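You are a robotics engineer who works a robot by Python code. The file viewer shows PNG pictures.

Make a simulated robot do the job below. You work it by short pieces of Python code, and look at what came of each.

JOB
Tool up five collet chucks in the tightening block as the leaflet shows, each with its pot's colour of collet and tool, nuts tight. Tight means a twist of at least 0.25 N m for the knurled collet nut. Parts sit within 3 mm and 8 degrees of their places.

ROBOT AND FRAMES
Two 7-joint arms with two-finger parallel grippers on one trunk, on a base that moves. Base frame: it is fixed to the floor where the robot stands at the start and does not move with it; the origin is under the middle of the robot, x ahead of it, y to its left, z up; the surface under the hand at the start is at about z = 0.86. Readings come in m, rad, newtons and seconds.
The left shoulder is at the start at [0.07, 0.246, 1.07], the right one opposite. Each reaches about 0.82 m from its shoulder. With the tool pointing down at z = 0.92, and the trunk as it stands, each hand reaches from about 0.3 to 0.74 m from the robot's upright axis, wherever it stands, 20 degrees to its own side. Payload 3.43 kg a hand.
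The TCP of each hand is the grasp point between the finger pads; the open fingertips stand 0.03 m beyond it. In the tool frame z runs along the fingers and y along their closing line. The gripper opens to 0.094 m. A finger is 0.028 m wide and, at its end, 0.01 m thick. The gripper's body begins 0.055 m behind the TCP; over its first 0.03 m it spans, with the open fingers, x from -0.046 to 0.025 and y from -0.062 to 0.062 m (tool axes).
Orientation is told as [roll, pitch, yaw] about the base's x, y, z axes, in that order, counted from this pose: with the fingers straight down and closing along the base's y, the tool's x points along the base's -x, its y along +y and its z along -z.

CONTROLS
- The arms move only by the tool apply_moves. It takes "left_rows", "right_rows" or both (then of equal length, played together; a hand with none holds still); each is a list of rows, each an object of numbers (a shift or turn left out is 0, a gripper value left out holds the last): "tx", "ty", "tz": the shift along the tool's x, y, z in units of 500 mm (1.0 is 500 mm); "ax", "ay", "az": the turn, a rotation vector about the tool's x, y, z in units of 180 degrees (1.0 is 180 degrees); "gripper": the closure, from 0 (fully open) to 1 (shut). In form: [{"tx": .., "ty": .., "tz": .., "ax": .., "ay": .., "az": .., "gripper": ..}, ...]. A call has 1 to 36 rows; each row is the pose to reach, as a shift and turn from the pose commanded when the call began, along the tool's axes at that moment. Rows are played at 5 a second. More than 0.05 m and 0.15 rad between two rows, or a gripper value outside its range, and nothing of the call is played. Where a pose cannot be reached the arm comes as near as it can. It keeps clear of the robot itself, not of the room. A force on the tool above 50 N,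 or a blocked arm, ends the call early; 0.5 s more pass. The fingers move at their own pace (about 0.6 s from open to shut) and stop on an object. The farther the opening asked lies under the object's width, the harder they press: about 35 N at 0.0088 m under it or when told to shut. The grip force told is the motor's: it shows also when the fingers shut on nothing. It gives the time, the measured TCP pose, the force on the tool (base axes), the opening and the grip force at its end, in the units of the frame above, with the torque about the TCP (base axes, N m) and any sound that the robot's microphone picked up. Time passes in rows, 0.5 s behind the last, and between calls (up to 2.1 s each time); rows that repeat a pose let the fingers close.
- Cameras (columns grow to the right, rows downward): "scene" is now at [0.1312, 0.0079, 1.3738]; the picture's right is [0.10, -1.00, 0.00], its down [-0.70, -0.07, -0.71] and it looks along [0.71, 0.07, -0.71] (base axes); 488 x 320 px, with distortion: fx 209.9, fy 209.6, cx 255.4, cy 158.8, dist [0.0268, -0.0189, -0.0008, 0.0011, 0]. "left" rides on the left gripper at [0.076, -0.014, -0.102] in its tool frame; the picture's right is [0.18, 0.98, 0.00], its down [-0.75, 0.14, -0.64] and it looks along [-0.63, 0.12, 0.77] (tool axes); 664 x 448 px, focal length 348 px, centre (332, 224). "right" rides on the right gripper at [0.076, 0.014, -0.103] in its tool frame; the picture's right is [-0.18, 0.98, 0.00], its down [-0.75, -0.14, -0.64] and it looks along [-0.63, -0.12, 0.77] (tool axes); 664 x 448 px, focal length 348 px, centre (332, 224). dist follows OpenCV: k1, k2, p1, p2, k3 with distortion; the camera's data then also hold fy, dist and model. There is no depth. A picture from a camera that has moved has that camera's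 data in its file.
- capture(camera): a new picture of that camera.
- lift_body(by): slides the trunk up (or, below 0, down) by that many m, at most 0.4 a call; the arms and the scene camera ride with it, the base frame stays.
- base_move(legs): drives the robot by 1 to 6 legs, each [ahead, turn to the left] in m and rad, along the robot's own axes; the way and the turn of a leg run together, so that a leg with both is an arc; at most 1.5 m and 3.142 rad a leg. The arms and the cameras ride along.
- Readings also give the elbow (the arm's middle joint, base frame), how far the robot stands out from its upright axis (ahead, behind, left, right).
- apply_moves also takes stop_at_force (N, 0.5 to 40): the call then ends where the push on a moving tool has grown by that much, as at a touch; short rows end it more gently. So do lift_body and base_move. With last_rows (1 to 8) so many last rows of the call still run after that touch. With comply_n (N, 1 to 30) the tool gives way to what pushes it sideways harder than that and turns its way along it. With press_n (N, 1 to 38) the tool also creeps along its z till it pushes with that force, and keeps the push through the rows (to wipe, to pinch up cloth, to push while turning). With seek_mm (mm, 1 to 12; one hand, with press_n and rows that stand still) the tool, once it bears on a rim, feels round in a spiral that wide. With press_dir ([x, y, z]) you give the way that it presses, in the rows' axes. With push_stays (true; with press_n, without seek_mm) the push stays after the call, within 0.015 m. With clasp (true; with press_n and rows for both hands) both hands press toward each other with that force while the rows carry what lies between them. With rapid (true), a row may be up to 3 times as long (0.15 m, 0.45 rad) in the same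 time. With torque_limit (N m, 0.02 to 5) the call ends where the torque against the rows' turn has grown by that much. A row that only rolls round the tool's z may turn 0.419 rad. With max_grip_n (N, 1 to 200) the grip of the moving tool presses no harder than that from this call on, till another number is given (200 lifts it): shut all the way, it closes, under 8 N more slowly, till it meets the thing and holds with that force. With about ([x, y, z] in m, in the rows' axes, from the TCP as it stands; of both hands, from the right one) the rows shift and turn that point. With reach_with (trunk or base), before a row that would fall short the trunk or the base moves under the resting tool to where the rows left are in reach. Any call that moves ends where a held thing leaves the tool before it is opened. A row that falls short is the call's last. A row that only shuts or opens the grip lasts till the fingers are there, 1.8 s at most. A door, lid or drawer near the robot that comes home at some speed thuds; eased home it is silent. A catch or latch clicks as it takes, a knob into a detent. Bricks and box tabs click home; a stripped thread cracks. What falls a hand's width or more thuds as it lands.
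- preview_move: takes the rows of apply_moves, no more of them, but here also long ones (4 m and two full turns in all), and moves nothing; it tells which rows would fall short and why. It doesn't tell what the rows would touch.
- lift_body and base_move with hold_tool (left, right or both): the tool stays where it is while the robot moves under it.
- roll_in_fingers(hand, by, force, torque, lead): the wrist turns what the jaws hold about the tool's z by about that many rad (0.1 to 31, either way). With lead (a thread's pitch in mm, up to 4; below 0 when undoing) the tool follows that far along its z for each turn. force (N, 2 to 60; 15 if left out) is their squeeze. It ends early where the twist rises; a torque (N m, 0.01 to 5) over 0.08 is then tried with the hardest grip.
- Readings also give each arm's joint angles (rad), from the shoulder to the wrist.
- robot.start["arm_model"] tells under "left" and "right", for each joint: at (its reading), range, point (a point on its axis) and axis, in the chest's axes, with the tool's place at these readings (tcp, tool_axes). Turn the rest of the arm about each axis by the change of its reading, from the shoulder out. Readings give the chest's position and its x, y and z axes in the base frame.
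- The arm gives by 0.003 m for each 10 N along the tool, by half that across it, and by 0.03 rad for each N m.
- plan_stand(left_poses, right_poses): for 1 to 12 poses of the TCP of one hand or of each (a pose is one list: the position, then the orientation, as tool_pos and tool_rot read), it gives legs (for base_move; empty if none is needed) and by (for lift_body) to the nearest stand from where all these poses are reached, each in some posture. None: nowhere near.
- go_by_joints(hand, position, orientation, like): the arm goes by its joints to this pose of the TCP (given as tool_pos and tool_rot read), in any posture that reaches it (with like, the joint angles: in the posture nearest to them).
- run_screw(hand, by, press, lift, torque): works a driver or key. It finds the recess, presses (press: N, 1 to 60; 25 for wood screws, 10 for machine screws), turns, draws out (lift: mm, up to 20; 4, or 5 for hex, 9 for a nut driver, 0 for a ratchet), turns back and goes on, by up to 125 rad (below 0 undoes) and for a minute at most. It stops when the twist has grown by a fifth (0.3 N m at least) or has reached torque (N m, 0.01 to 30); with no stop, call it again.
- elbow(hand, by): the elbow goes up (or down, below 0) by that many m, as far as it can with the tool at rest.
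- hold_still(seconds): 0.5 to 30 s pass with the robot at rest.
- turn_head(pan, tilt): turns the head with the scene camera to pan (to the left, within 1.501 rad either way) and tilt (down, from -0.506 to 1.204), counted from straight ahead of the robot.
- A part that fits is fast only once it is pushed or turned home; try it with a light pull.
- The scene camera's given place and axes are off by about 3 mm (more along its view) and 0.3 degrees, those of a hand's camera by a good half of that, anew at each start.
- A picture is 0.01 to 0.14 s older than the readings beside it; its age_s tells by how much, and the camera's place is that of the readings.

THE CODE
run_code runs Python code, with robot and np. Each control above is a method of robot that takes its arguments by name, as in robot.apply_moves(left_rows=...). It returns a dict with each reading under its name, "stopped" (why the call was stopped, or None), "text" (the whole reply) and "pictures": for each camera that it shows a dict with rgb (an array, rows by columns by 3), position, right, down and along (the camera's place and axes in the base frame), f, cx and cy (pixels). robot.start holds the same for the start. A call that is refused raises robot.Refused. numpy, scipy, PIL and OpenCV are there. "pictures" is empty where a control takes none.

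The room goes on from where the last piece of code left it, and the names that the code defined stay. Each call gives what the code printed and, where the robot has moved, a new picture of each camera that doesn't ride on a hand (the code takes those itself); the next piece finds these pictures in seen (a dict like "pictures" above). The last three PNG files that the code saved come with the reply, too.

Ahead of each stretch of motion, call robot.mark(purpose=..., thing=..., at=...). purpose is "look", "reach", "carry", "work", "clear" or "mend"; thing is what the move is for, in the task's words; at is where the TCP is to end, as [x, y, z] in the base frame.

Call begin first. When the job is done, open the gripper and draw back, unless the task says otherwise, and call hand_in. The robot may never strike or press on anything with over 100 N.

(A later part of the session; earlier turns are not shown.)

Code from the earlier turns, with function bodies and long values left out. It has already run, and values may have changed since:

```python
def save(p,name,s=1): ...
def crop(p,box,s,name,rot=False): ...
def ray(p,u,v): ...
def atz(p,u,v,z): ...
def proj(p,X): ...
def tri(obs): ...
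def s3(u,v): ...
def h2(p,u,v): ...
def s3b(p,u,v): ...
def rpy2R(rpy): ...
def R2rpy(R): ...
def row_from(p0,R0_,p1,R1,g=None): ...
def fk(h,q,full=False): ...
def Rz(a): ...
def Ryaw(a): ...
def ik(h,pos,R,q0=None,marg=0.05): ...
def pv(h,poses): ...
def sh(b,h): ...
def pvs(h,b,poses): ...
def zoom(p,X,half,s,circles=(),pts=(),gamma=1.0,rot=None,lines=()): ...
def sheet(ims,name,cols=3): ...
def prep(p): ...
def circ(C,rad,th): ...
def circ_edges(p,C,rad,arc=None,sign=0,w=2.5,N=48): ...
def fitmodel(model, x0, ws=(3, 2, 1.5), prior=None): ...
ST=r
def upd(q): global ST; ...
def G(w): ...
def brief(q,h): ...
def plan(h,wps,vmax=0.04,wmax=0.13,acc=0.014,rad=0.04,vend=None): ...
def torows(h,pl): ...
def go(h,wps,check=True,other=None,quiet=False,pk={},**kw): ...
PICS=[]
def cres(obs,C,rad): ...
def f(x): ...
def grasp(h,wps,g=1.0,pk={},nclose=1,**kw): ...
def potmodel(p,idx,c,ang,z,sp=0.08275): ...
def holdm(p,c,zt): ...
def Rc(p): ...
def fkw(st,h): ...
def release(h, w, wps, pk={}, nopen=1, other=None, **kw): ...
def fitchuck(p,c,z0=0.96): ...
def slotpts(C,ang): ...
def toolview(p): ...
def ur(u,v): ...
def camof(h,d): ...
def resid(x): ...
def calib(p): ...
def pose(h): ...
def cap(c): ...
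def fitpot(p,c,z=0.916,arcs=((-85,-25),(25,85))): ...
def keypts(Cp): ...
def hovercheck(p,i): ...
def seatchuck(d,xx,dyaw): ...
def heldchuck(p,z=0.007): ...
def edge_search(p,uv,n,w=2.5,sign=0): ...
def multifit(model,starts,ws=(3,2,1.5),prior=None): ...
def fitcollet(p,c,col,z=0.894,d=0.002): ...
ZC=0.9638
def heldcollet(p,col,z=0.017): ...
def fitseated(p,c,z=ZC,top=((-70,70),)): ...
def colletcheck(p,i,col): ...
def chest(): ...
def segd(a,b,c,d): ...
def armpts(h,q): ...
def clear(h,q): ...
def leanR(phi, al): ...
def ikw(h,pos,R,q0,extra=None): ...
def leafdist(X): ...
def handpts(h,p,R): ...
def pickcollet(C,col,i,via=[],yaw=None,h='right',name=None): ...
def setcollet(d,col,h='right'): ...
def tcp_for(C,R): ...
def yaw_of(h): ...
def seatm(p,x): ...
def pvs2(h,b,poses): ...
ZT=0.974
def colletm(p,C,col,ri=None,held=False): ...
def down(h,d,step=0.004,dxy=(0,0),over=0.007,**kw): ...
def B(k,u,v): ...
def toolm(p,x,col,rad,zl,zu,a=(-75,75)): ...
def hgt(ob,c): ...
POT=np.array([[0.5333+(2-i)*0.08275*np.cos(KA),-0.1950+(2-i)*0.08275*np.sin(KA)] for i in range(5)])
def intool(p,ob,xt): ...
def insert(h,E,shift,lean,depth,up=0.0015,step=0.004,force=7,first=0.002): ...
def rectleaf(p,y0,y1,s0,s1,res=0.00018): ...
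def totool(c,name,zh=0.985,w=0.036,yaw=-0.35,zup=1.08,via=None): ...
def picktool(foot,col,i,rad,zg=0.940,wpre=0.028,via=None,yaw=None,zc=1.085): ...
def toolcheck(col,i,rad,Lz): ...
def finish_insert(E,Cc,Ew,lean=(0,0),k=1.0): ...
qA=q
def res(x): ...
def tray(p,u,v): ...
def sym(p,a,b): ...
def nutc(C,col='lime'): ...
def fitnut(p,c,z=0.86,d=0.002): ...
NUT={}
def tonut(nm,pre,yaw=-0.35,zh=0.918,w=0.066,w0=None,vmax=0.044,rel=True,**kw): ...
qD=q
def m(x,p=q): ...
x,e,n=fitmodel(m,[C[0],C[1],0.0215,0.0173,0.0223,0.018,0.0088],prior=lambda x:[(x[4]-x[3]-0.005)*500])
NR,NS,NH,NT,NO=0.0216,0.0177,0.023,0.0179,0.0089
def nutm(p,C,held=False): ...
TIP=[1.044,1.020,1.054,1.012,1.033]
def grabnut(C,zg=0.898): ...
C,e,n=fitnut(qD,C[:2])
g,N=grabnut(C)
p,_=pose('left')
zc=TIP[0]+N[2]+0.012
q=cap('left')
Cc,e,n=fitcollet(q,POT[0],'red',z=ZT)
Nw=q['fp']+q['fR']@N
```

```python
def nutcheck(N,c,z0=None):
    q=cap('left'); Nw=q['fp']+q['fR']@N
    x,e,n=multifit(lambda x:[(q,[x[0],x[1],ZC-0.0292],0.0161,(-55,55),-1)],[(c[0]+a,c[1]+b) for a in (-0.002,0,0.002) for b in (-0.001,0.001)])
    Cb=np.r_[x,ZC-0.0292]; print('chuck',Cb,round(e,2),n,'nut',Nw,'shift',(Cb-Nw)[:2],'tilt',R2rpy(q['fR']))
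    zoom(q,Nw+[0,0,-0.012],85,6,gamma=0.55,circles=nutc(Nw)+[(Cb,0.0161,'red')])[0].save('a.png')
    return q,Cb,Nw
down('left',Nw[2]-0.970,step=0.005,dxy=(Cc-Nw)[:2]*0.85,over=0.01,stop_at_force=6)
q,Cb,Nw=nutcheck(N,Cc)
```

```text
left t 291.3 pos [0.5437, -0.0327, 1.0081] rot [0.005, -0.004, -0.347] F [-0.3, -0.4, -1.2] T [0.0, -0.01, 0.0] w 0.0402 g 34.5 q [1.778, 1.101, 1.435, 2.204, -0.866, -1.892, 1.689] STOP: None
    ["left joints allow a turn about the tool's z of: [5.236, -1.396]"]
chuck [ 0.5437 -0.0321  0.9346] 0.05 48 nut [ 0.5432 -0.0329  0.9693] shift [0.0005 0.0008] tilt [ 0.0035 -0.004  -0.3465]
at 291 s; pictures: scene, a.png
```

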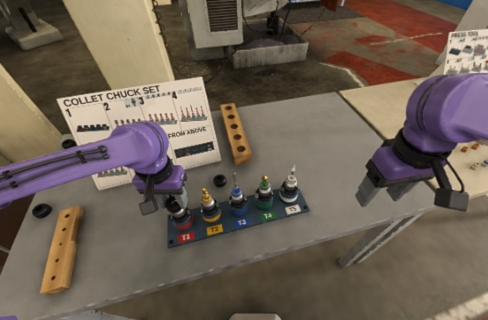

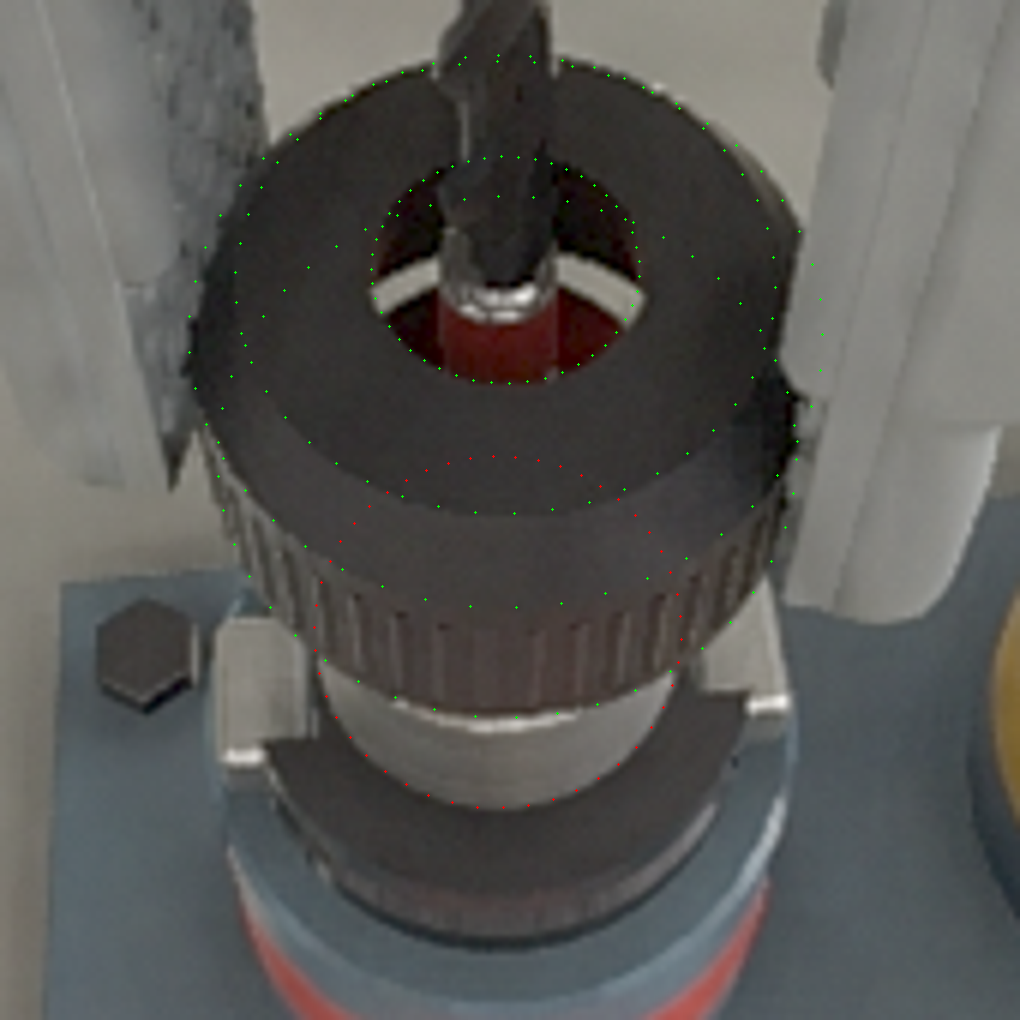

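```python
insert('left',N,(Cb-Nw)[:2],(0,0),0.014,up=0,step=0.002,force=6)
q,Cb,Nw=nutcheck(N,Cb)
```

```text
left t 293.7 pos [0.5438, -0.0321, 0.9977] rot [-0.002, 0.0, -0.347] F [0.0, 0.5, 1.1] T [-0.01, 0.1, 0.04] w 0.0402 g 34.9 q [1.759, 1.107, 1.419, 2.203, -0.902, -1.859, 1.667] STOP: stopped in row 8 (left hand): the force on the tool changed by as much as was asked; the commanded pose now lies on the row's line, as far along as the tool got
    ["left joints allow a turn about the tool's z of: [5.236, -1.396]", "stopped in row 8 (left hand): the force on the tool changed by as much as was asked; the commanded pose now lies on the row's line, as far along as the tool got"]
chuck [ 0.5432 -0.0317  0.9346] 0.07 48 nut [ 0.5438 -0.0318  0.9581] shift [-0.0005  0.0001] tilt [-0.0017  0.0001 -0.3466]
at 294 s; pictures: scene, a.png
```

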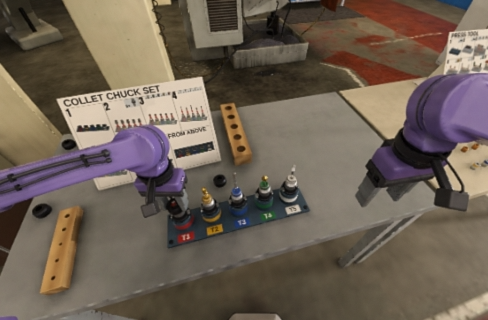

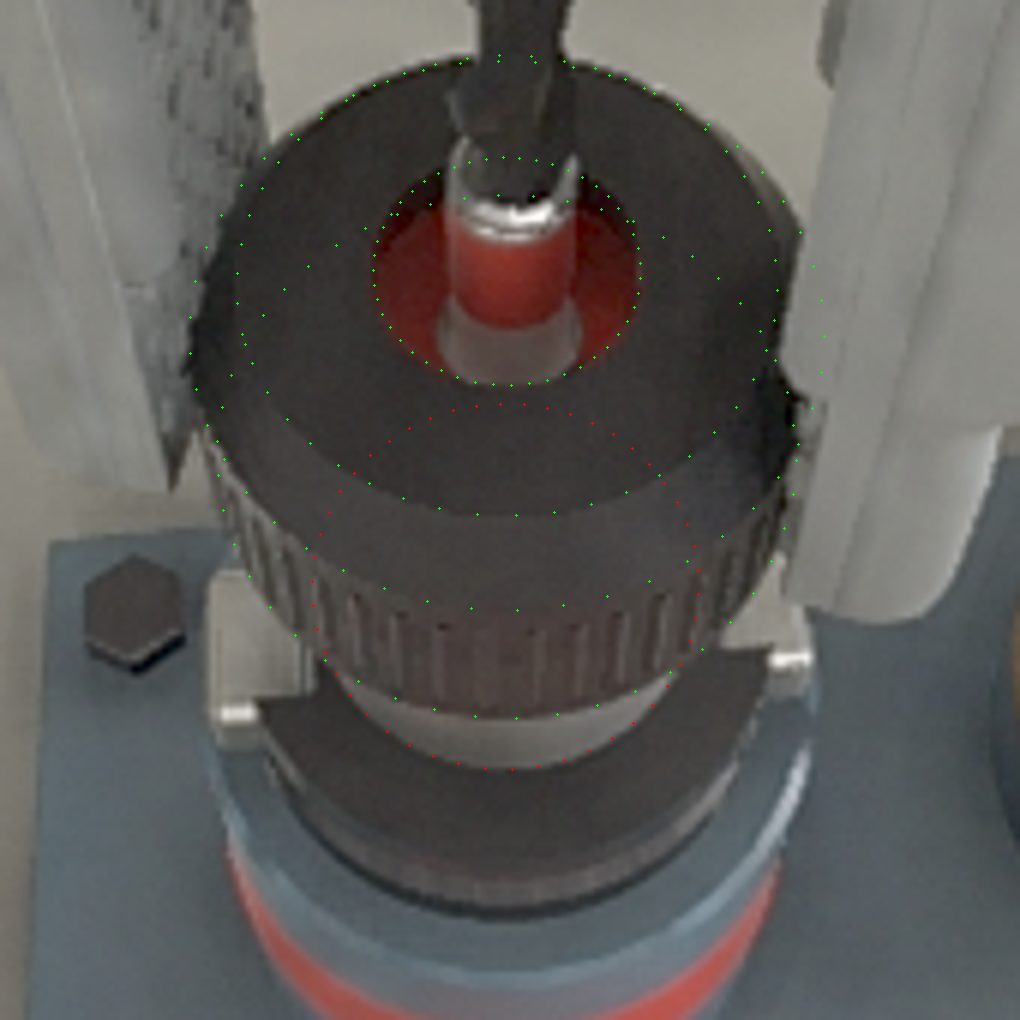

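```python
robot.mark(purpose='work',thing='screw the collet nut tight on T1',at=[Cb[0],Cb[1],0.993])
def fitseatednut(q,c,z0=0.956):
    # chuck base circle gives x,y; the nut's circles give its height
    x,e,n=multifit(lambda x:[(q,[x[0],x[1],ZC-0.0292],0.0161,(-40,40),-1),(q,[x[0],x[1],x[2]],NR,(-30,30),1),(q,[x[0],x[1],x[2]+NH],NT,(150,165),1),(q,[x[0],x[1],x[2]+NH],NT,(195,210),1)],[(c[0]+a,c[1],z0+b) for a in (-0.001,0.001) for b in (-0.002,0,0.002)])
    return x,round(e,2),n
x,e,n=fitseatednut(q,Cb,0.958); print('before',x,e,n)
r=upd(robot.roll_in_fingers(hand='left',by=9.4,force=15,torque=0.4,lead=1.5)); brief(r,'left'); print(r['text'])
q=cap('left'); x,e,n=fitseatednut(q,Cb,0.956); print('after',x,e,n,q['fp'],R2rpy(q['fR']))
zoom(q,np.r_[x[:2],0.95],85,6,gamma=0.55,circles=nutc(x)+[(np.r_[x[:2],ZC-0.0292],0.0161,'red')])[0].save('a.png')
```

```text
before [ 0.5433 -0.0318  0.9592] 0.08 192
left t 325.5 pos [0.5444, -0.0315, 0.9954] rot [0.005, 0.0, 2.821] F [-0.7, -0.5, 0.7] T [0.0, 0.03, 0.05] w 0.0618 g 0.0 q [1.869, 1.098, 1.288, 2.204, -0.916, -1.778, -1.492] STOP: None
    ['fingers rolled: 9.407', 'strokes: 4']
clock: 325.5
left_tool_pos: [0.5444, -0.0315, 0.9954]
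left_tool_rot: [0.005, 0.0, 2.821]
left_wrist_force: [-0.7, -0.5, 0.7]
left_mean force: [0.22, 0.02, -0.46]
left_torque: [0.0, 0.03, 0.05]
left_width: 0.0618
left_grasp_force: 0.0
left_joint angles: [1.869, 1.098, 1.288, 2.204, -0.916, -1.778, -1.492]
left_elbow: [0.463, 0.2927, 1.2098]
right_tool_pos: [0.3474, -0.4478, 1.1221]
right_tool_rot: [-0.002, -0.006, -0.142]
right_wrist_force: [-0.9, 0.0, -0.5]
right_mean force: [0.0, -0.01, -0.1]
right_torque: [-0.03, -0.01, 0.04]
right_width: 0.0591
right_grasp_force: 0.1
right_joint angles: [2.686, 1.192, 0.871, 2.285, -0.422, -1.977, 1.424]
right_elbow: [0.062, -0.6224, 1.2799]
trunk travel left (down, up): [-0.752, 0.088]
robot x, y, heading: [0.0951, -0.1002, -0.336]
stands out: [0.51, 0.272, 0.56, 0.581]
chest position: [0.0921, -0.0976, 1.1741]
chest axes: [[0.9448, -0.3276, -0.0001], [0.3276, 0.9448, 0.0], [0.0001, 0.0, 1.0]]
head pan, tilt: [-0.002, 0.85]
fingers rolled: 9.407
strokes: 4
after [ 0.544  -0.0318  0.9579] 0.12 192 [ 0.5444 -0.0321  0.9957] [ 0.0041 -0.0005  2.8206]
at 326 s; pictures: scene, a.png
```

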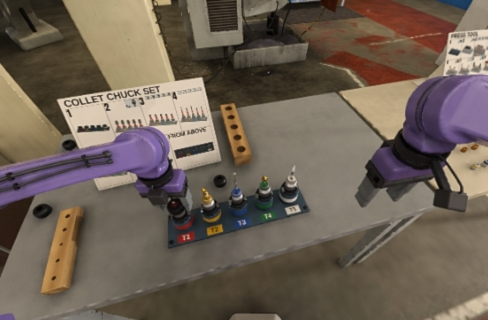

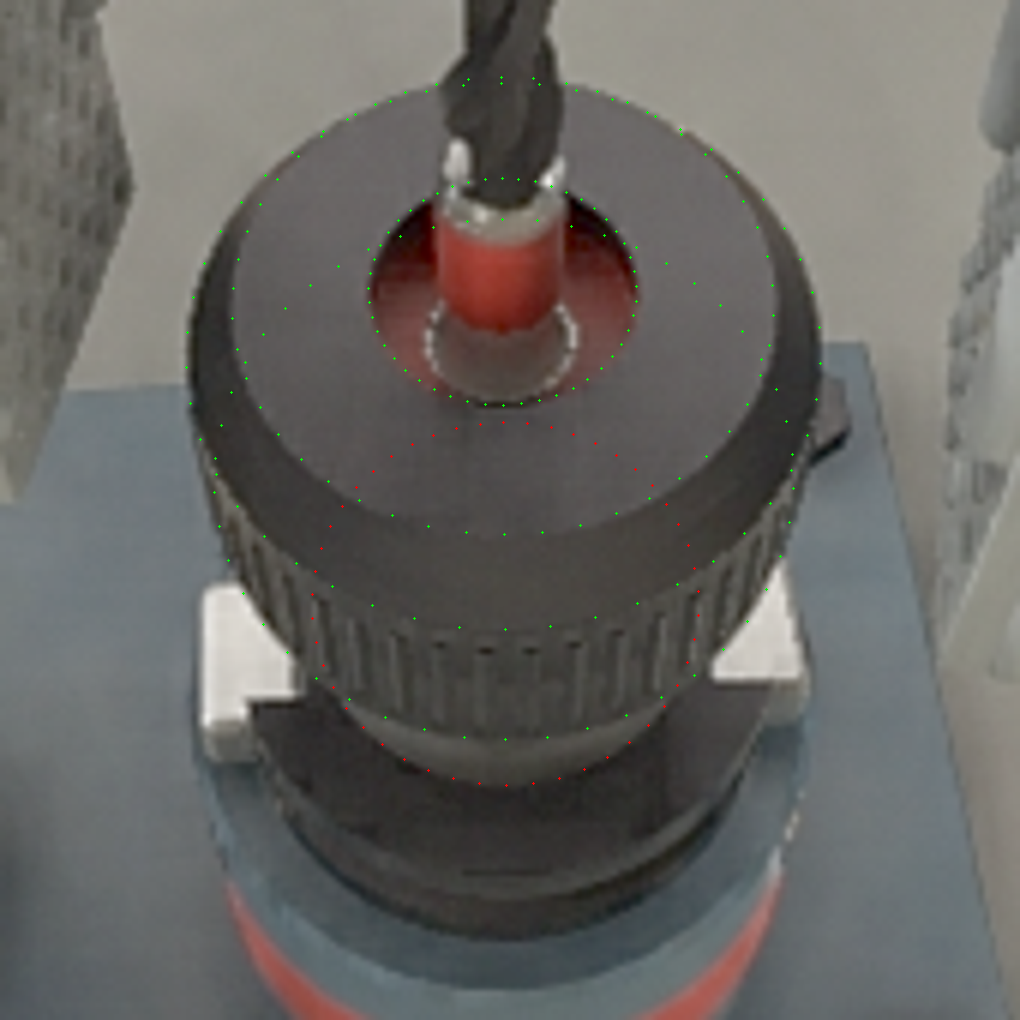

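```python
def roll(by,lead=1.5,torque=0.4,c=None,force=15):
    r=upd(robot.roll_in_fingers(hand='left',by=by,force=force,torque=torque,lead=lead)); brief(r,'left')
    q=cap('left'); x,e,n=fitseatednut(q,Cb if c is None else c,0.956); print('nut',x,e,n,'tcp',q['fp'],R2rpy(q['fR']))
    zoom(q,np.r_[x[:2],0.95],85,6,gamma=0.55,circles=nutc(x)+[(np.r_[x[:2],ZC-0.0292],0.0161,'red')])[0].save('a.png')
    return r,q,x
r,q,x=roll(15,lead=1.3)
```

```text
left t 373.3 pos [0.5441, -0.0324, 0.9926] rot [-0.001, -0.013, -3.138] F [0.5, 0.3, 0.2] T [0.04, 0.0, 0.01] w 0.0612 g 0.0 q [2.539, 0.766, 0.539, 2.197, -0.778, -1.23, -1.515] STOP: the twist at the wrist rose to the torque asked for
    ['fingers rolled: 9.739', 'strokes: 5', 'stopped: the twist at the wrist rose to the torque asked for']
nut [ 0.5435 -0.0311  0.9547] 0.15 179 tcp [ 0.5437 -0.0315  0.9924] [-0.0015 -0.0114 -3.1388]
at 373 s; pictures: scene, a.png
```

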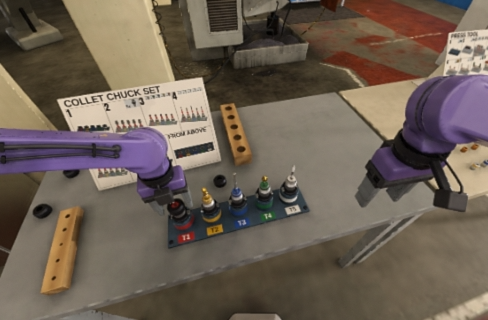

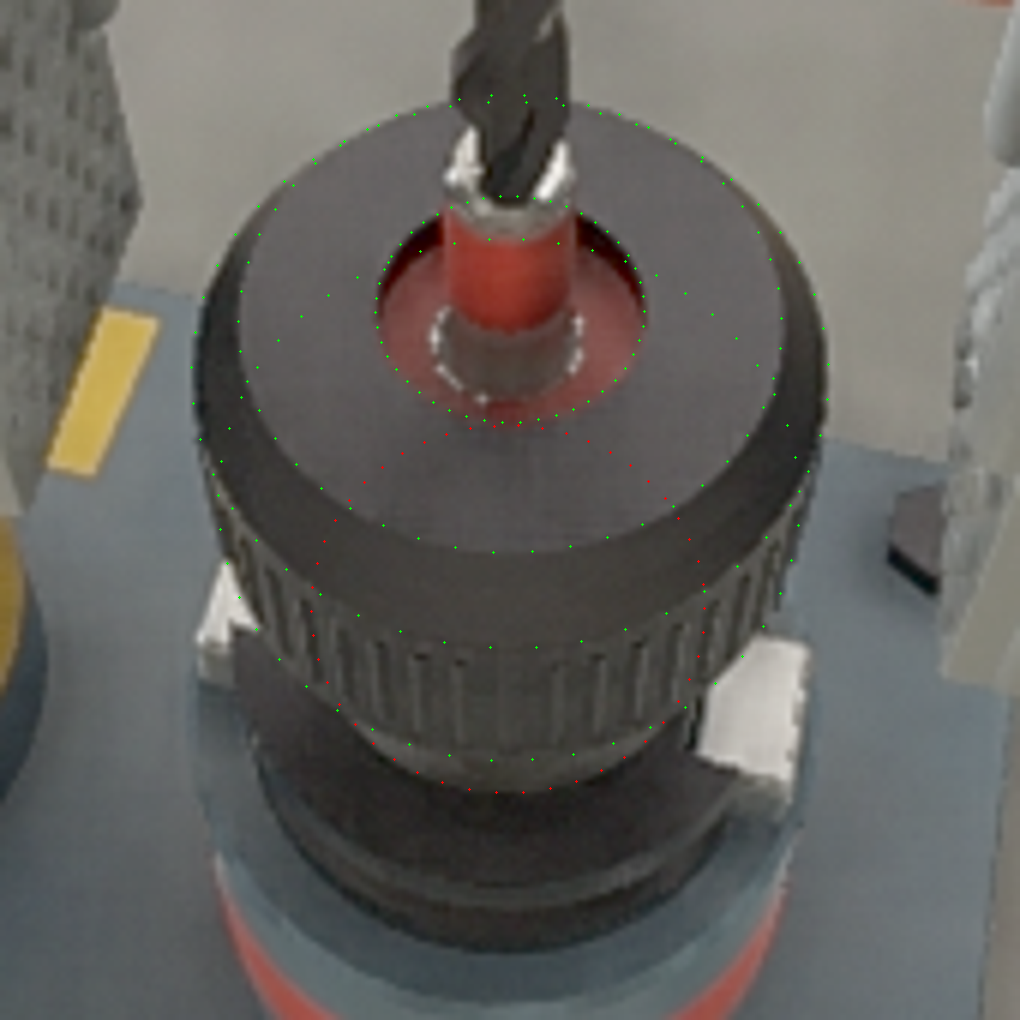

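```python
print(ST['left_elbow'],ST['left_joint angles'],yaw_of('left'))
print([ (i,j['range']) for i,j in enumerate(robot.start['arm_model']['left']['joints'])] if 'joints' in robot.start['arm_model']['left'] else robot.start['arm_model']['left'])
crop(q,(0,0,664,448),2,'left.png',True)
```

```text
[0.4385, 0.2471, 1.3405] [2.539, 0.766, 0.539, 2.197, -0.778, -1.23, -1.515] -3.138841146459653
{'at': [2.66529, 0.20246, 0.42185, 1.19049, 0.2611, -1.91585, 0.92049], 'range': [[-1.15192, 2.96706], [-0.40143, 2.56563], [-2.56563, 2.56563], [0.03491, 2.51327], [-2.86234, 2.86234], [-2.86234, 2.86234], [-3.00197, 3.00197]], 'point': [[0.0699, 0.1771, 0.0001], [0.0699, 0.2463, 0.0001], [0.1089, 0.2638, 0.0757], [0.2251, 0.2926, 0.2419], [0.3303, 0.2707, 0.27], [0.5474, 0.2029, 0.2706], [0.5473, 0.2029, 0.2156]], 'axis': [[0.0, -1.0, 0.0], [-0.8887, 0.0, 0.4584], [-0.4491, -0.201, -0.8706], [0.2799, 0.8937, -0.3507], [-0.9546, 0.2979, -0.0028], [-0.6888, -0.5236, 0.5014], [0.001, 0.001, 1.0]], 'slides': [False, False, False, False, False, False, False], 'tcp': [0.5472, 0.2028, 0.0806], 'tool_axes': [[-1.0, 0.0002, 0.001], [0.0002, 1.0, -0.001], [-0.001, -0.001, -1.0]]}
at 373 s; pictures: left.png
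```

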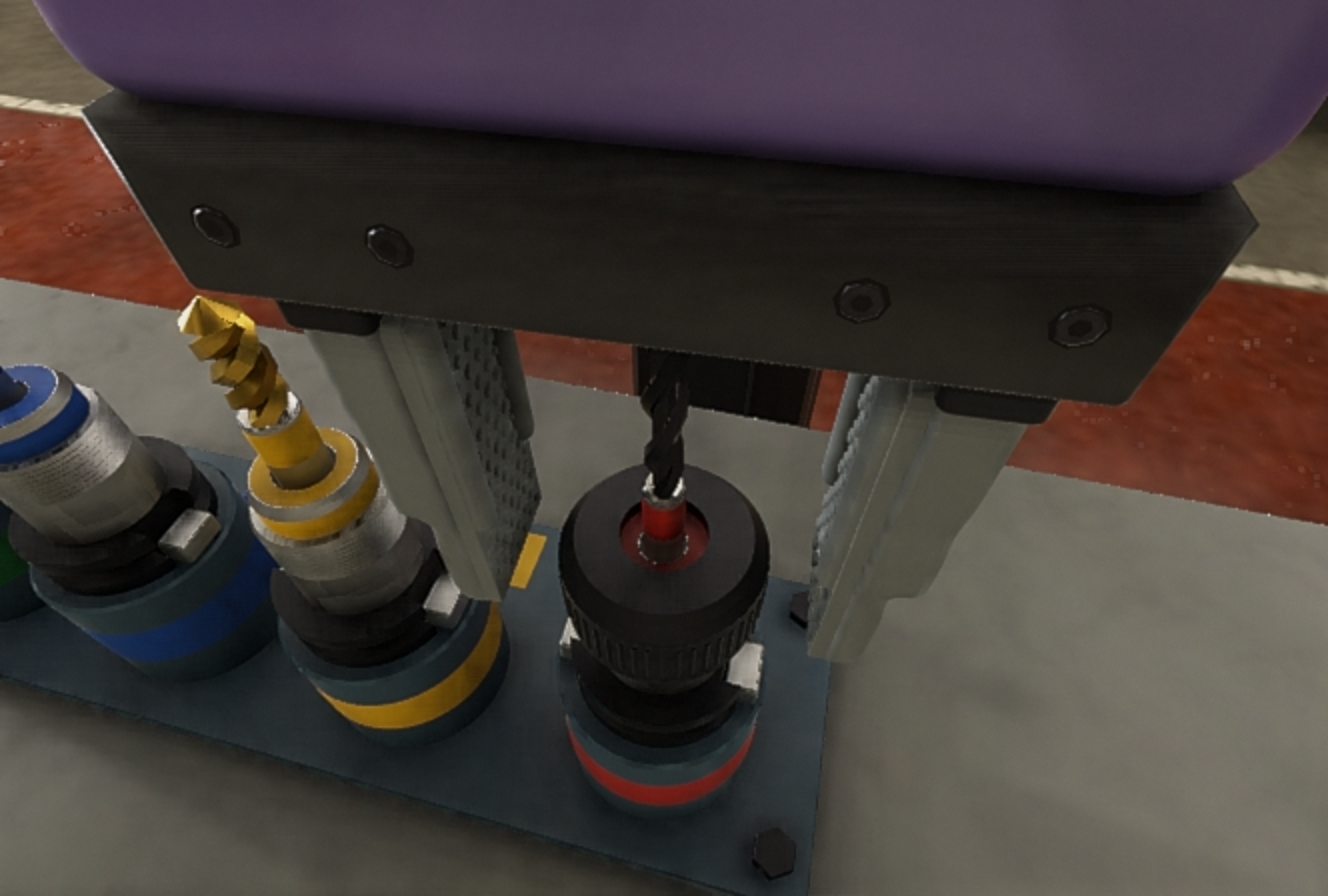

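```python
def ptseg(X,A,B):
    t=np.clip((X-A)@(B-A)/((B-A)@(B-A)),0,1); return np.linalg.norm(X-A-t*(B-A))
def tipclear(q):
    P_,t,R=armpts('left',q); E_,W_=P_[3],P_[5]
    return [round(float(ptseg(np.r_[POT[i],TIP[i]],E_,W_)),3) for i in range(5)],E_,W_
q0=np.array(ST['left_joint angles'])
for q3 in (0.54,0.9,1.2,1.45):
    qq,e=ikw('left',[0.6595,-0.165,0.898],Ryaw(2.6),q0,extra=lambda q:[0.3*(q[2]-q3)])
    print(q3,np.round(qq,2),round(e,4),tipclear(qq))
p,_=pose('left'); y=yaw_of('left')
wps=[dict(p=(p[0],p[1],1.09),r=0.025),dict(p=(0.64,-0.12,1.07),yaw=y-0.4,w=0.066,r=0.05),dict(p=(0.6595,-0.165,0.978),yaw=y-0.5,r=0.035),dict(p=(0.6595,-0.165,0.918))]
print(robot.preview_move(left_rows=torows('left',plan('left',wps)))['text'])
```

```text
0.54 [ 2.06  0.16  0.54  1.43 -0.47 -1.02 -2.4 ] 0.0 ([0.141, 0.139, 0.133, 0.189, 0.245], array([0.5003, 0.0532, 1.2874]), array([ 0.6595, -0.165 ,  1.088 ]))
0.9 [ 1.86  0.38  0.9   1.43 -0.83 -1.27 -2.14] 0.0 ([0.123, 0.135, 0.134, 0.189, 0.245], array([0.5231, 0.104 , 1.2355]), array([ 0.6595, -0.165 ,  1.088 ]))
1.2 [ 1.66  0.48  1.2   1.43 -1.01 -1.49 -2.01] 0.0 ([0.105, 0.129, 0.133, 0.189, 0.245], array([0.529 , 0.1279, 1.1874]), array([ 0.6595, -0.165 ,  1.088 ]))
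1.45 [ 1.48  0.52  1.45  1.43 -1.12 -1.67 -1.93] 0.0 ([0.09, 0.123, 0.133, 0.189, 0.245], array([0.5274, 0.1379, 1.1473]), array([ 0.6595, -0.165 ,  1.088 ]))
every row is in reach
at 373 s; pictures: scene
```

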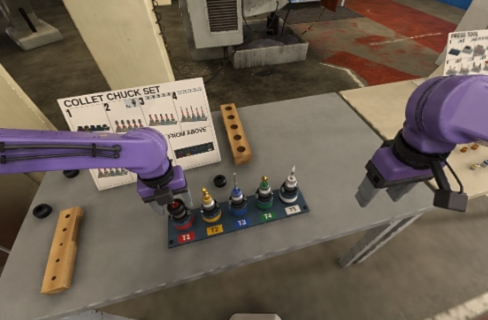

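```python
p,_=pose('left'); y=yaw_of('left')
q,C=tonut('E',[dict(p=(p[0],p[1],1.09),r=0.025),dict(p=(0.635,-0.125,1.07),yaw=y-0.45,w=0.066,r=0.05)],yaw=y-0.6,rel=False)
print(ST['left_elbow'])
```

```text
left t 376.4 pos [0.659, -0.1628, 0.9174] rot [-0.001, -0.001, 2.548] F [0.0, -0.2, -0.7] T [0.02, 0.0, 0.01] w 0.0662 g 0.1 q [1.946, 0.356, 0.834, 1.449, -0.742, -1.255, -2.224] STOP: None
    ["left joints allow a turn about the tool's z of: [0.873, -4.538]"]
[ 0.6583 -0.1627  0.86  ] 0.17 288 off [-0.0017 -0.0003 -0.0576]
[0.5182, 0.1012, 1.259]
at 376 s; pictures: scene, left.png, a.png
```

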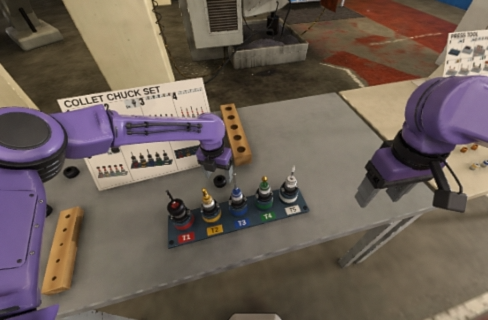

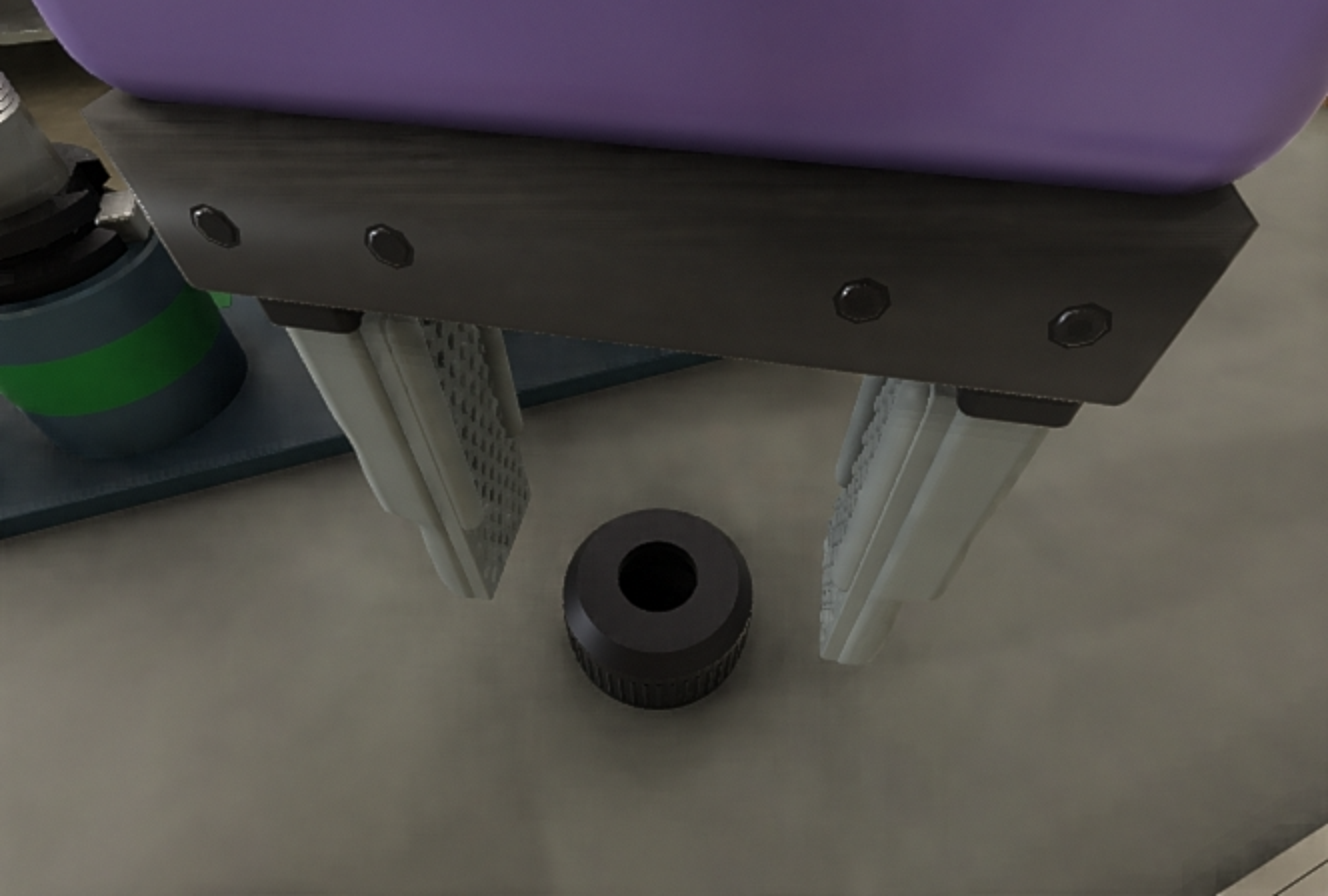

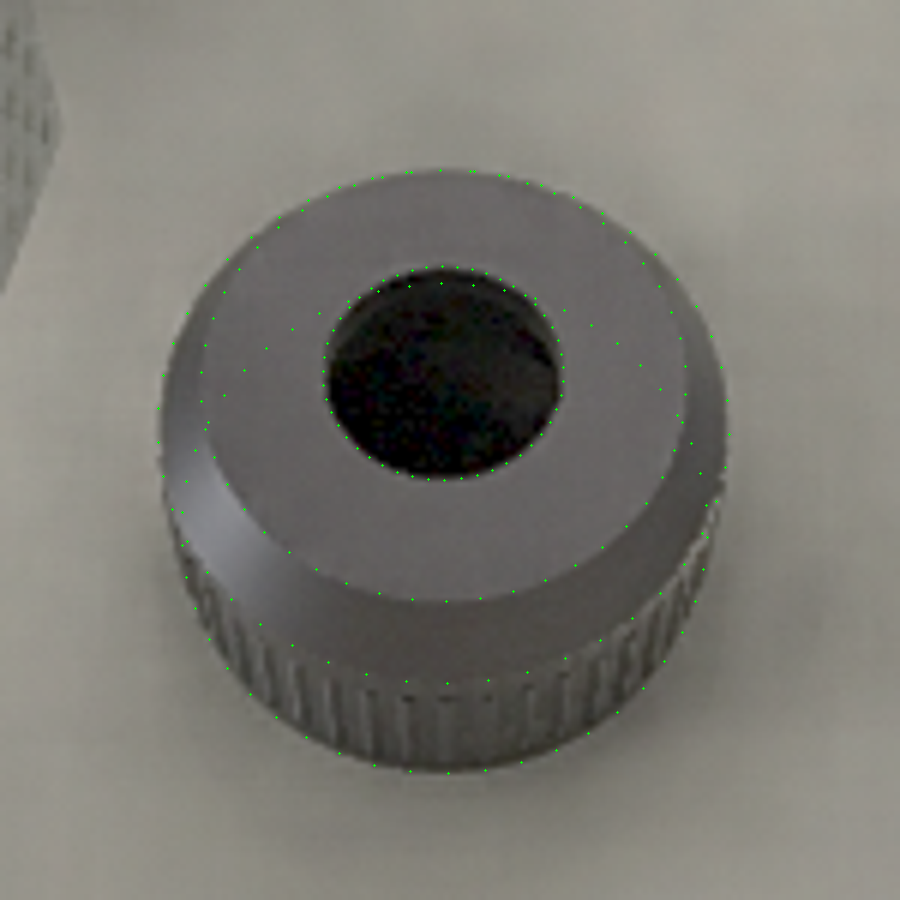

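```python
CN=['red','yellow','blue','green','white']
def overtool(i,N):
    q=cap('left'); crop(q,(0,0,664,448),2,'left.png',True); Nw=q['fp']+q['fR']@N
    Cc,e,n=fitcollet(q,POT[i],CN[i],z=ZT)
    x,e2,n2=multifit(lambda x:[(q,[x[0],x[1],ZC-0.0292],0.0161,(-55,55),-1)],[(POT[i][0]+a,POT[i][1]+b) for a in (-0.002,0,0.002) for b in (-0.002,0,0.002)])
    Cb=np.r_[x,ZC-0.0292]
    print('collet',Cc,e,n,'chuck',Cb,round(e2,2),n2,'nut',Nw,'shift',(Cc-Nw)[:2],(Cb-Nw)[:2],'tilt',R2rpy(q['fR']))
    zoom(q,Nw+[0,0,-0.022],85,6,gamma=0.55,circles=nutc(Nw)+[(m[1],m[2],'red') for m in colletm(q,Cc,CN[i])]+[(Cb,0.0161,'cyan')])[0].save('a.png')
    return q,Cc,Cb,Nw
g,N=grabnut(C,zg=0.897)
robot.mark(purpose='carry',thing='collet nut over the yellow tool onto the chuck in T2',at=[POT[1][0],POT[1][1],0.996])
p,_=pose('left'); zc=TIP[1]+N[2]+0.012; T=np.array([0.5384,-0.1137])
go('left',[dict(p=(p[0],p[1],0.99),r=0.05),dict(p=(0.62,-0.14,zc+0.012),r=0.04),dict(p=(T[0],T[1],zc+0.008),r=0.008),dict(p=(T[0],T[1],zc-0.004))],pk=dict(vmax=0.04,acc=0.01))
q,Cc,Cb,Nw=overtool(1,N)
```

```text
left t 378.3 pos [0.6568, -0.1652, 0.8973] rot [0.004, -0.003, 2.546] F [0.0, 0.1, 0.9] T [0.0, -0.04, -0.01] w 0.0422 g 35.4 q [1.908, 0.342, 0.82, 1.436, -0.77, -1.208, -2.234] STOP: None
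    ["left joints allow a turn about the tool's z of: [0.873, -4.538]"]
nut bottom below TCP 0.03754359506535021
nut in tool frame [-0.0005 -0.0002  0.0375] 0.09040544211367965 144
left t 381.2 pos [0.5382, -0.1118, 1.0645] rot [0.001, 0.002, 2.544] F [-0.5, -0.1, -1.5] T [-0.04, 0.01, -0.04] w 0.0422 g 35.2 q [2.452, 0.621, 0.864, 2.028, -0.555, -1.445, -1.946] STOP: None
    ["left joints allow a turn about the tool's z of: [2.094, -5.934]"]
collet [ 0.5393 -0.1128  0.974 ] 0.24 119 chuck [ 0.539  -0.1131  0.9346] 0.1 48 nut [ 0.5382 -0.1114  1.0274] shift [ 0.0011 -0.0014] [ 0.0007 -0.0016] tilt [0.0001 0.0023 2.5441]
at 381 s; pictures: scene, b.png, left.png, a.png
```

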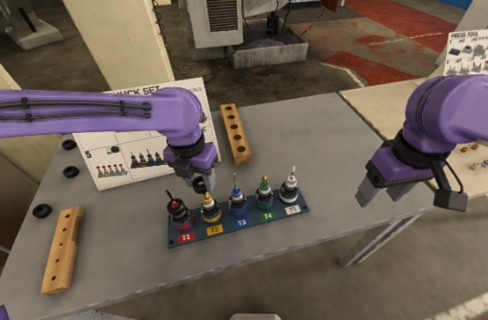

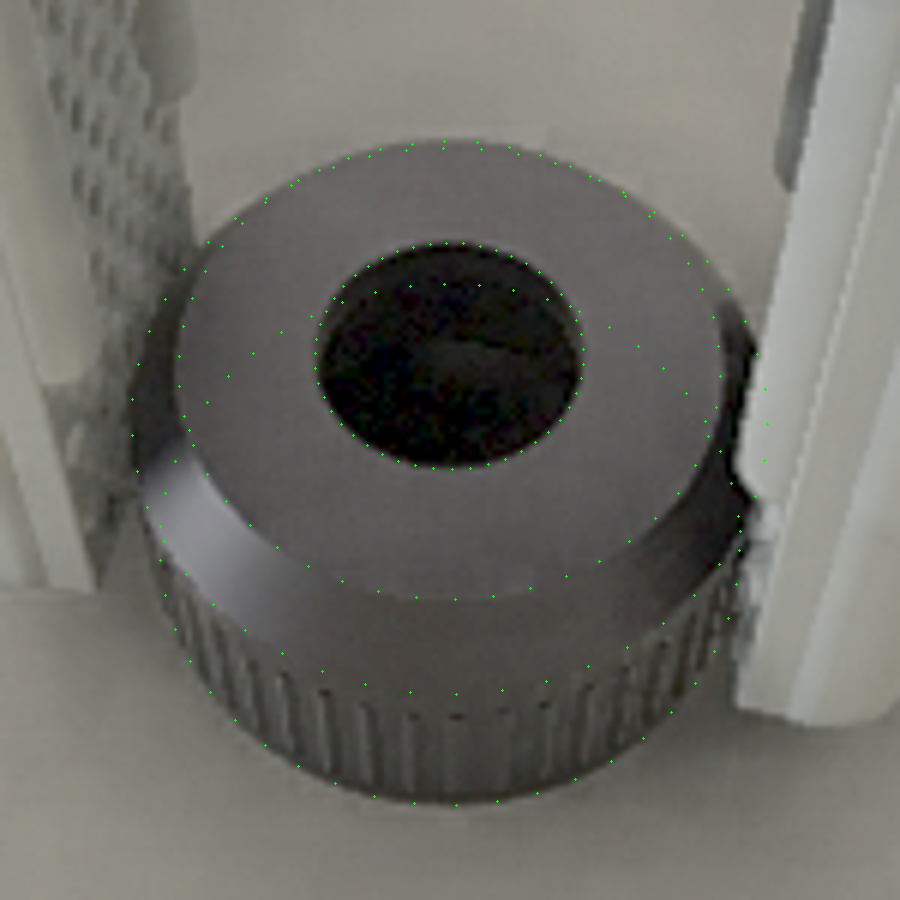

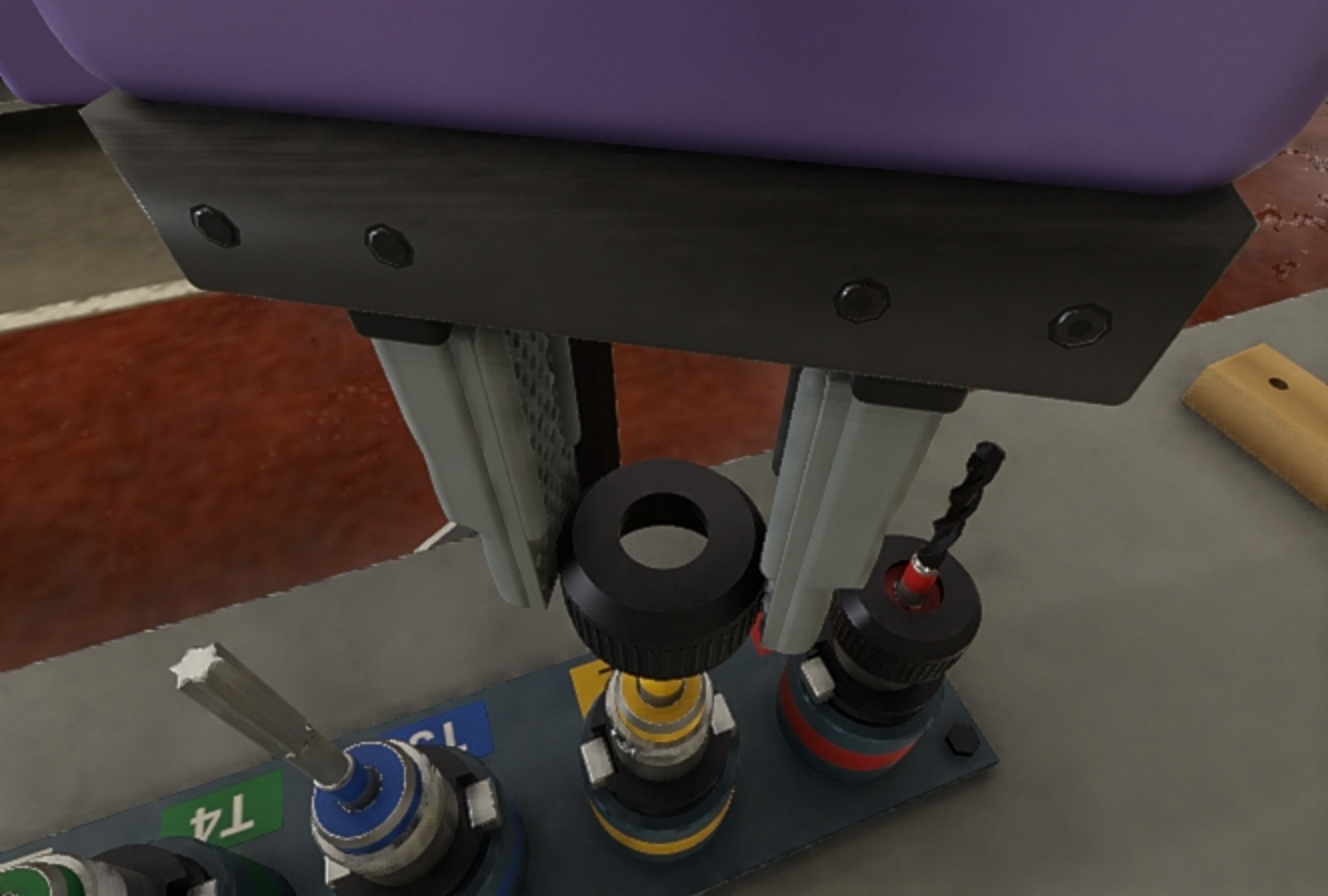

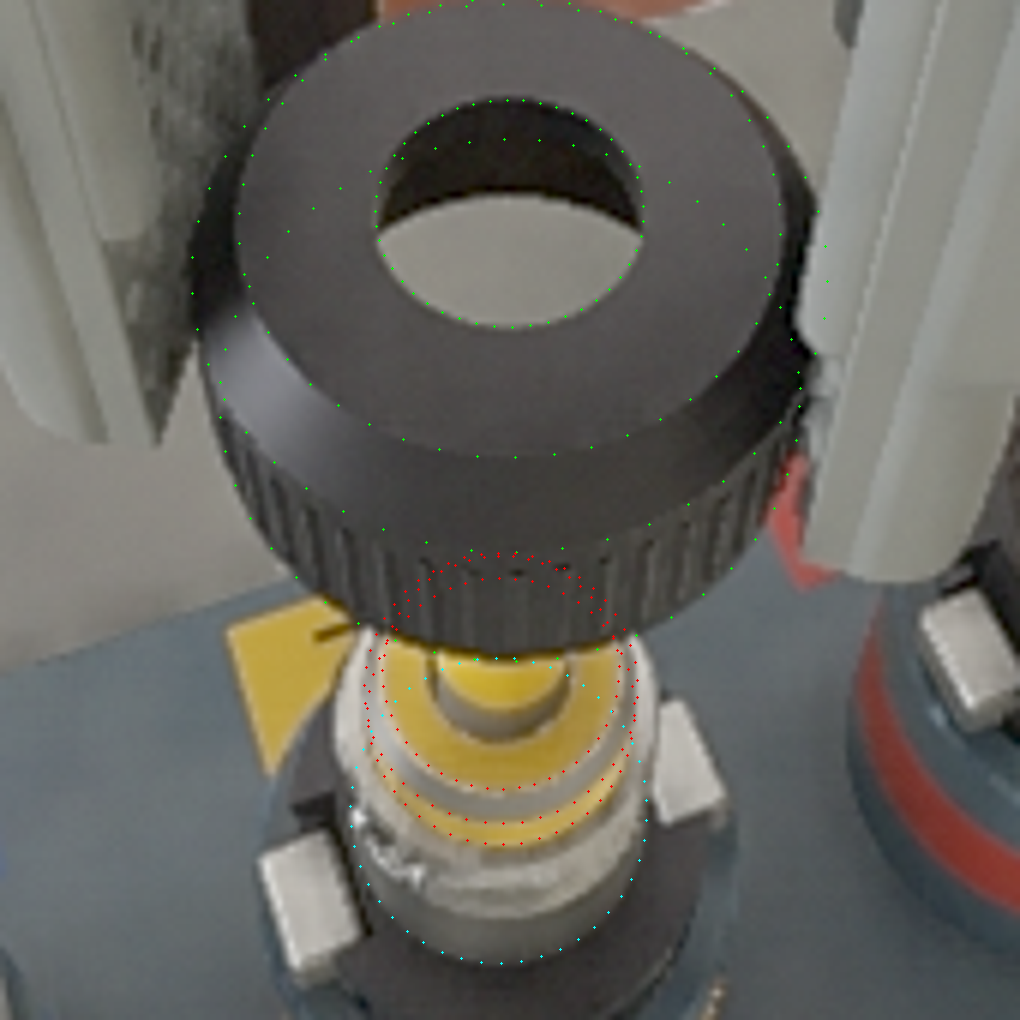

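```python
Cbl,e,n=fitcollet(q,POT[2],'blue',z=ZT); print('blue collet',Cbl,e,n,'tip',hgt((q,*ur(195,666)),Cbl),'red tip',hgt((q,*ur(990,449)),(0.544,-0.0313)))
qB=q
def setnut(N,shift,Nw,c,force=6,zend=0.955):
    p0,R0_=pose('left'); Rn=Ryaw(yaw_of('left')); e0=p0+R0_@N; rows=[]; zs=[]; z=e0[2]
    while z>zend+1e-6:
        z-=0.005 if z>0.970 else 0.002; zs.append(max(z,zend))
    for k,z in enumerate(zs):
        f=min(1,(k+1)/2); rows.append(row_from(p0,R0_,np.r_[e0[:2]+f*np.array(shift),z]-Rn@N,Rn))
    r=upd(robot.apply_moves(left_rows=rows,stop_at_force=force)); brief(r,'left')
    q,Cb,Nw=nutcheck(N,c); print('seated fit',fitseatednut(q,Cb,0.959)); return q,Cb,Nw
q,Cb,Nw=setnut(N,((Cc+Cb)/2-Nw)[:2],Nw,Cb)
```

```text
blue collet [ 0.5335 -0.1946  0.974 ] 0.16 133 tip [ 0.5339 -0.1952  1.0545] red tip [ 0.5439 -0.0314  1.0429]
left t 385.2 pos [0.5402, -0.1155, 1.0016] rot [0.001, 0.004, 2.544] F [0.5, 0.9, -0.2] T [0.02, -0.03, 0.01] w 0.0423 g 34.7 q [2.335, 0.579, 0.81, 2.049, -0.733, -1.278, -1.946] STOP: stopped in row 17 (left hand): the force on the tool changed by as much as was asked; the commanded pose now lies on the row's line, as far along as the tool got
    ["left joints allow a turn about the tool's z of: [1.92, -4.189]", "stopped in row 17 (left hand): the force on the tool changed by as much as was asked; the commanded pose now lies on the row's line, as far along as the tool got"]
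chuck [ 0.5394 -0.113   0.9346] 0.13 48 nut [ 0.5394 -0.1149  0.9638] shift [-0.0001  0.0019] tilt [0.0007 0.0042 2.5446]
seated fit (array([ 0.5397, -0.1149,  0.9644]), 0.09, 111)
at 385 s; pictures: scene, a.png
```

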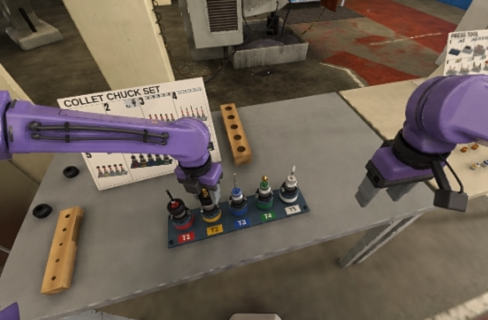

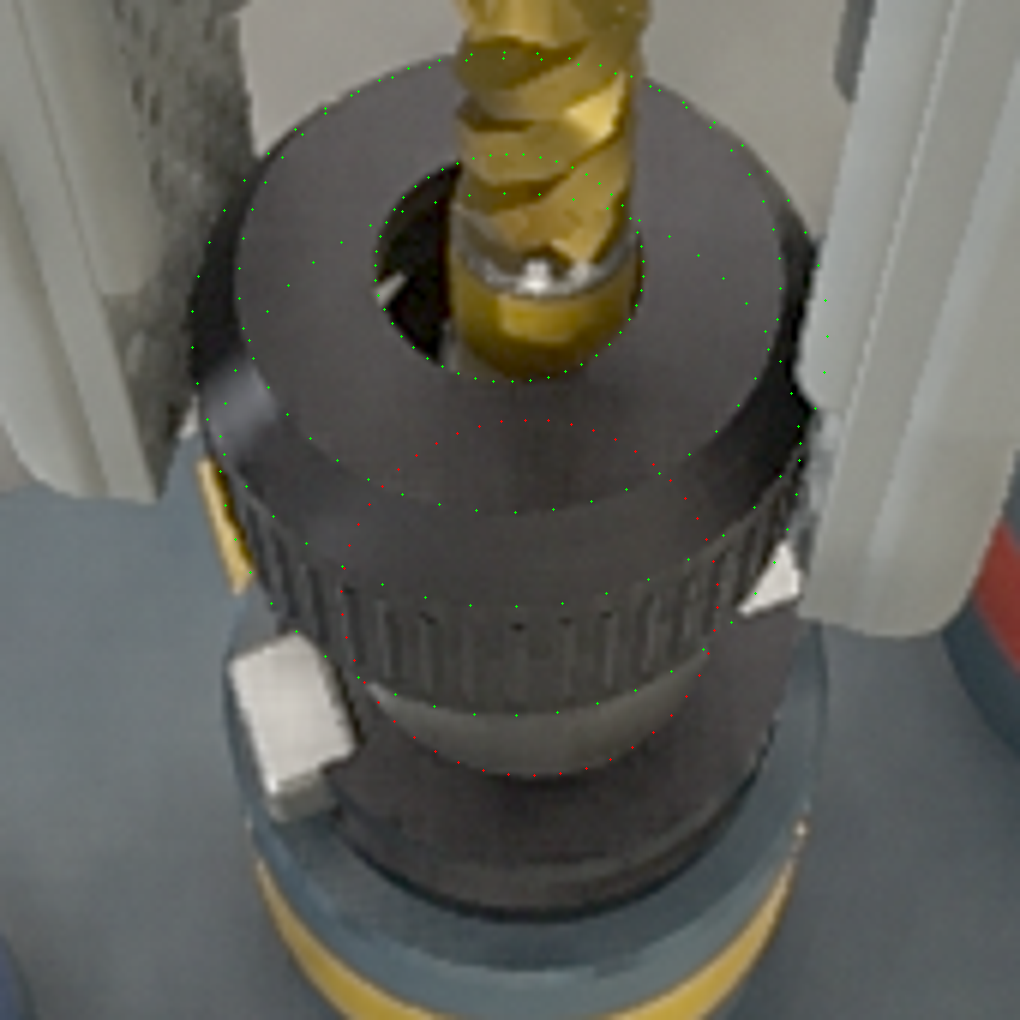

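```python
insert('left',N,(Cb-Nw)[:2],(0,0),0.009,up=0.001,step=0.0015,force=6,first=0.001)
q,Cb,Nw=nutcheck(N,Cb); print(fitseatednut(q,Cb,0.959))
```

```text
left t 387.7 pos [0.5392, -0.1133, 0.9975] rot [0.001, 0.004, 2.544] F [-0.2, 1.5, 1.6] T [0.0, 0.02, 0.0] w 0.0423 g 34.1 q [2.33, 0.585, 0.799, 2.058, -0.752, -1.262, -1.948] STOP: stopped in row 8 (left hand): the force on the tool changed by as much as was asked; the commanded pose now lies on the row's line, as far along as the tool got
    ["left joints allow a turn about the tool's z of: [1.92, -4.189]", "stopped in row 8 (left hand): the force on the tool changed by as much as was asked; the commanded pose now lies on the row's line, as far along as the tool got"]
chuck [ 0.5392 -0.1122  0.9346] 0.1 48 nut [ 0.5392 -0.1121  0.9595] shift [-0.     -0.0001] tilt [0.0002 0.0037 2.5437]
(array([ 0.5392, -0.1122,  0.9599]), 0.09, 170)
at 388 s; pictures: scene, a.png
```

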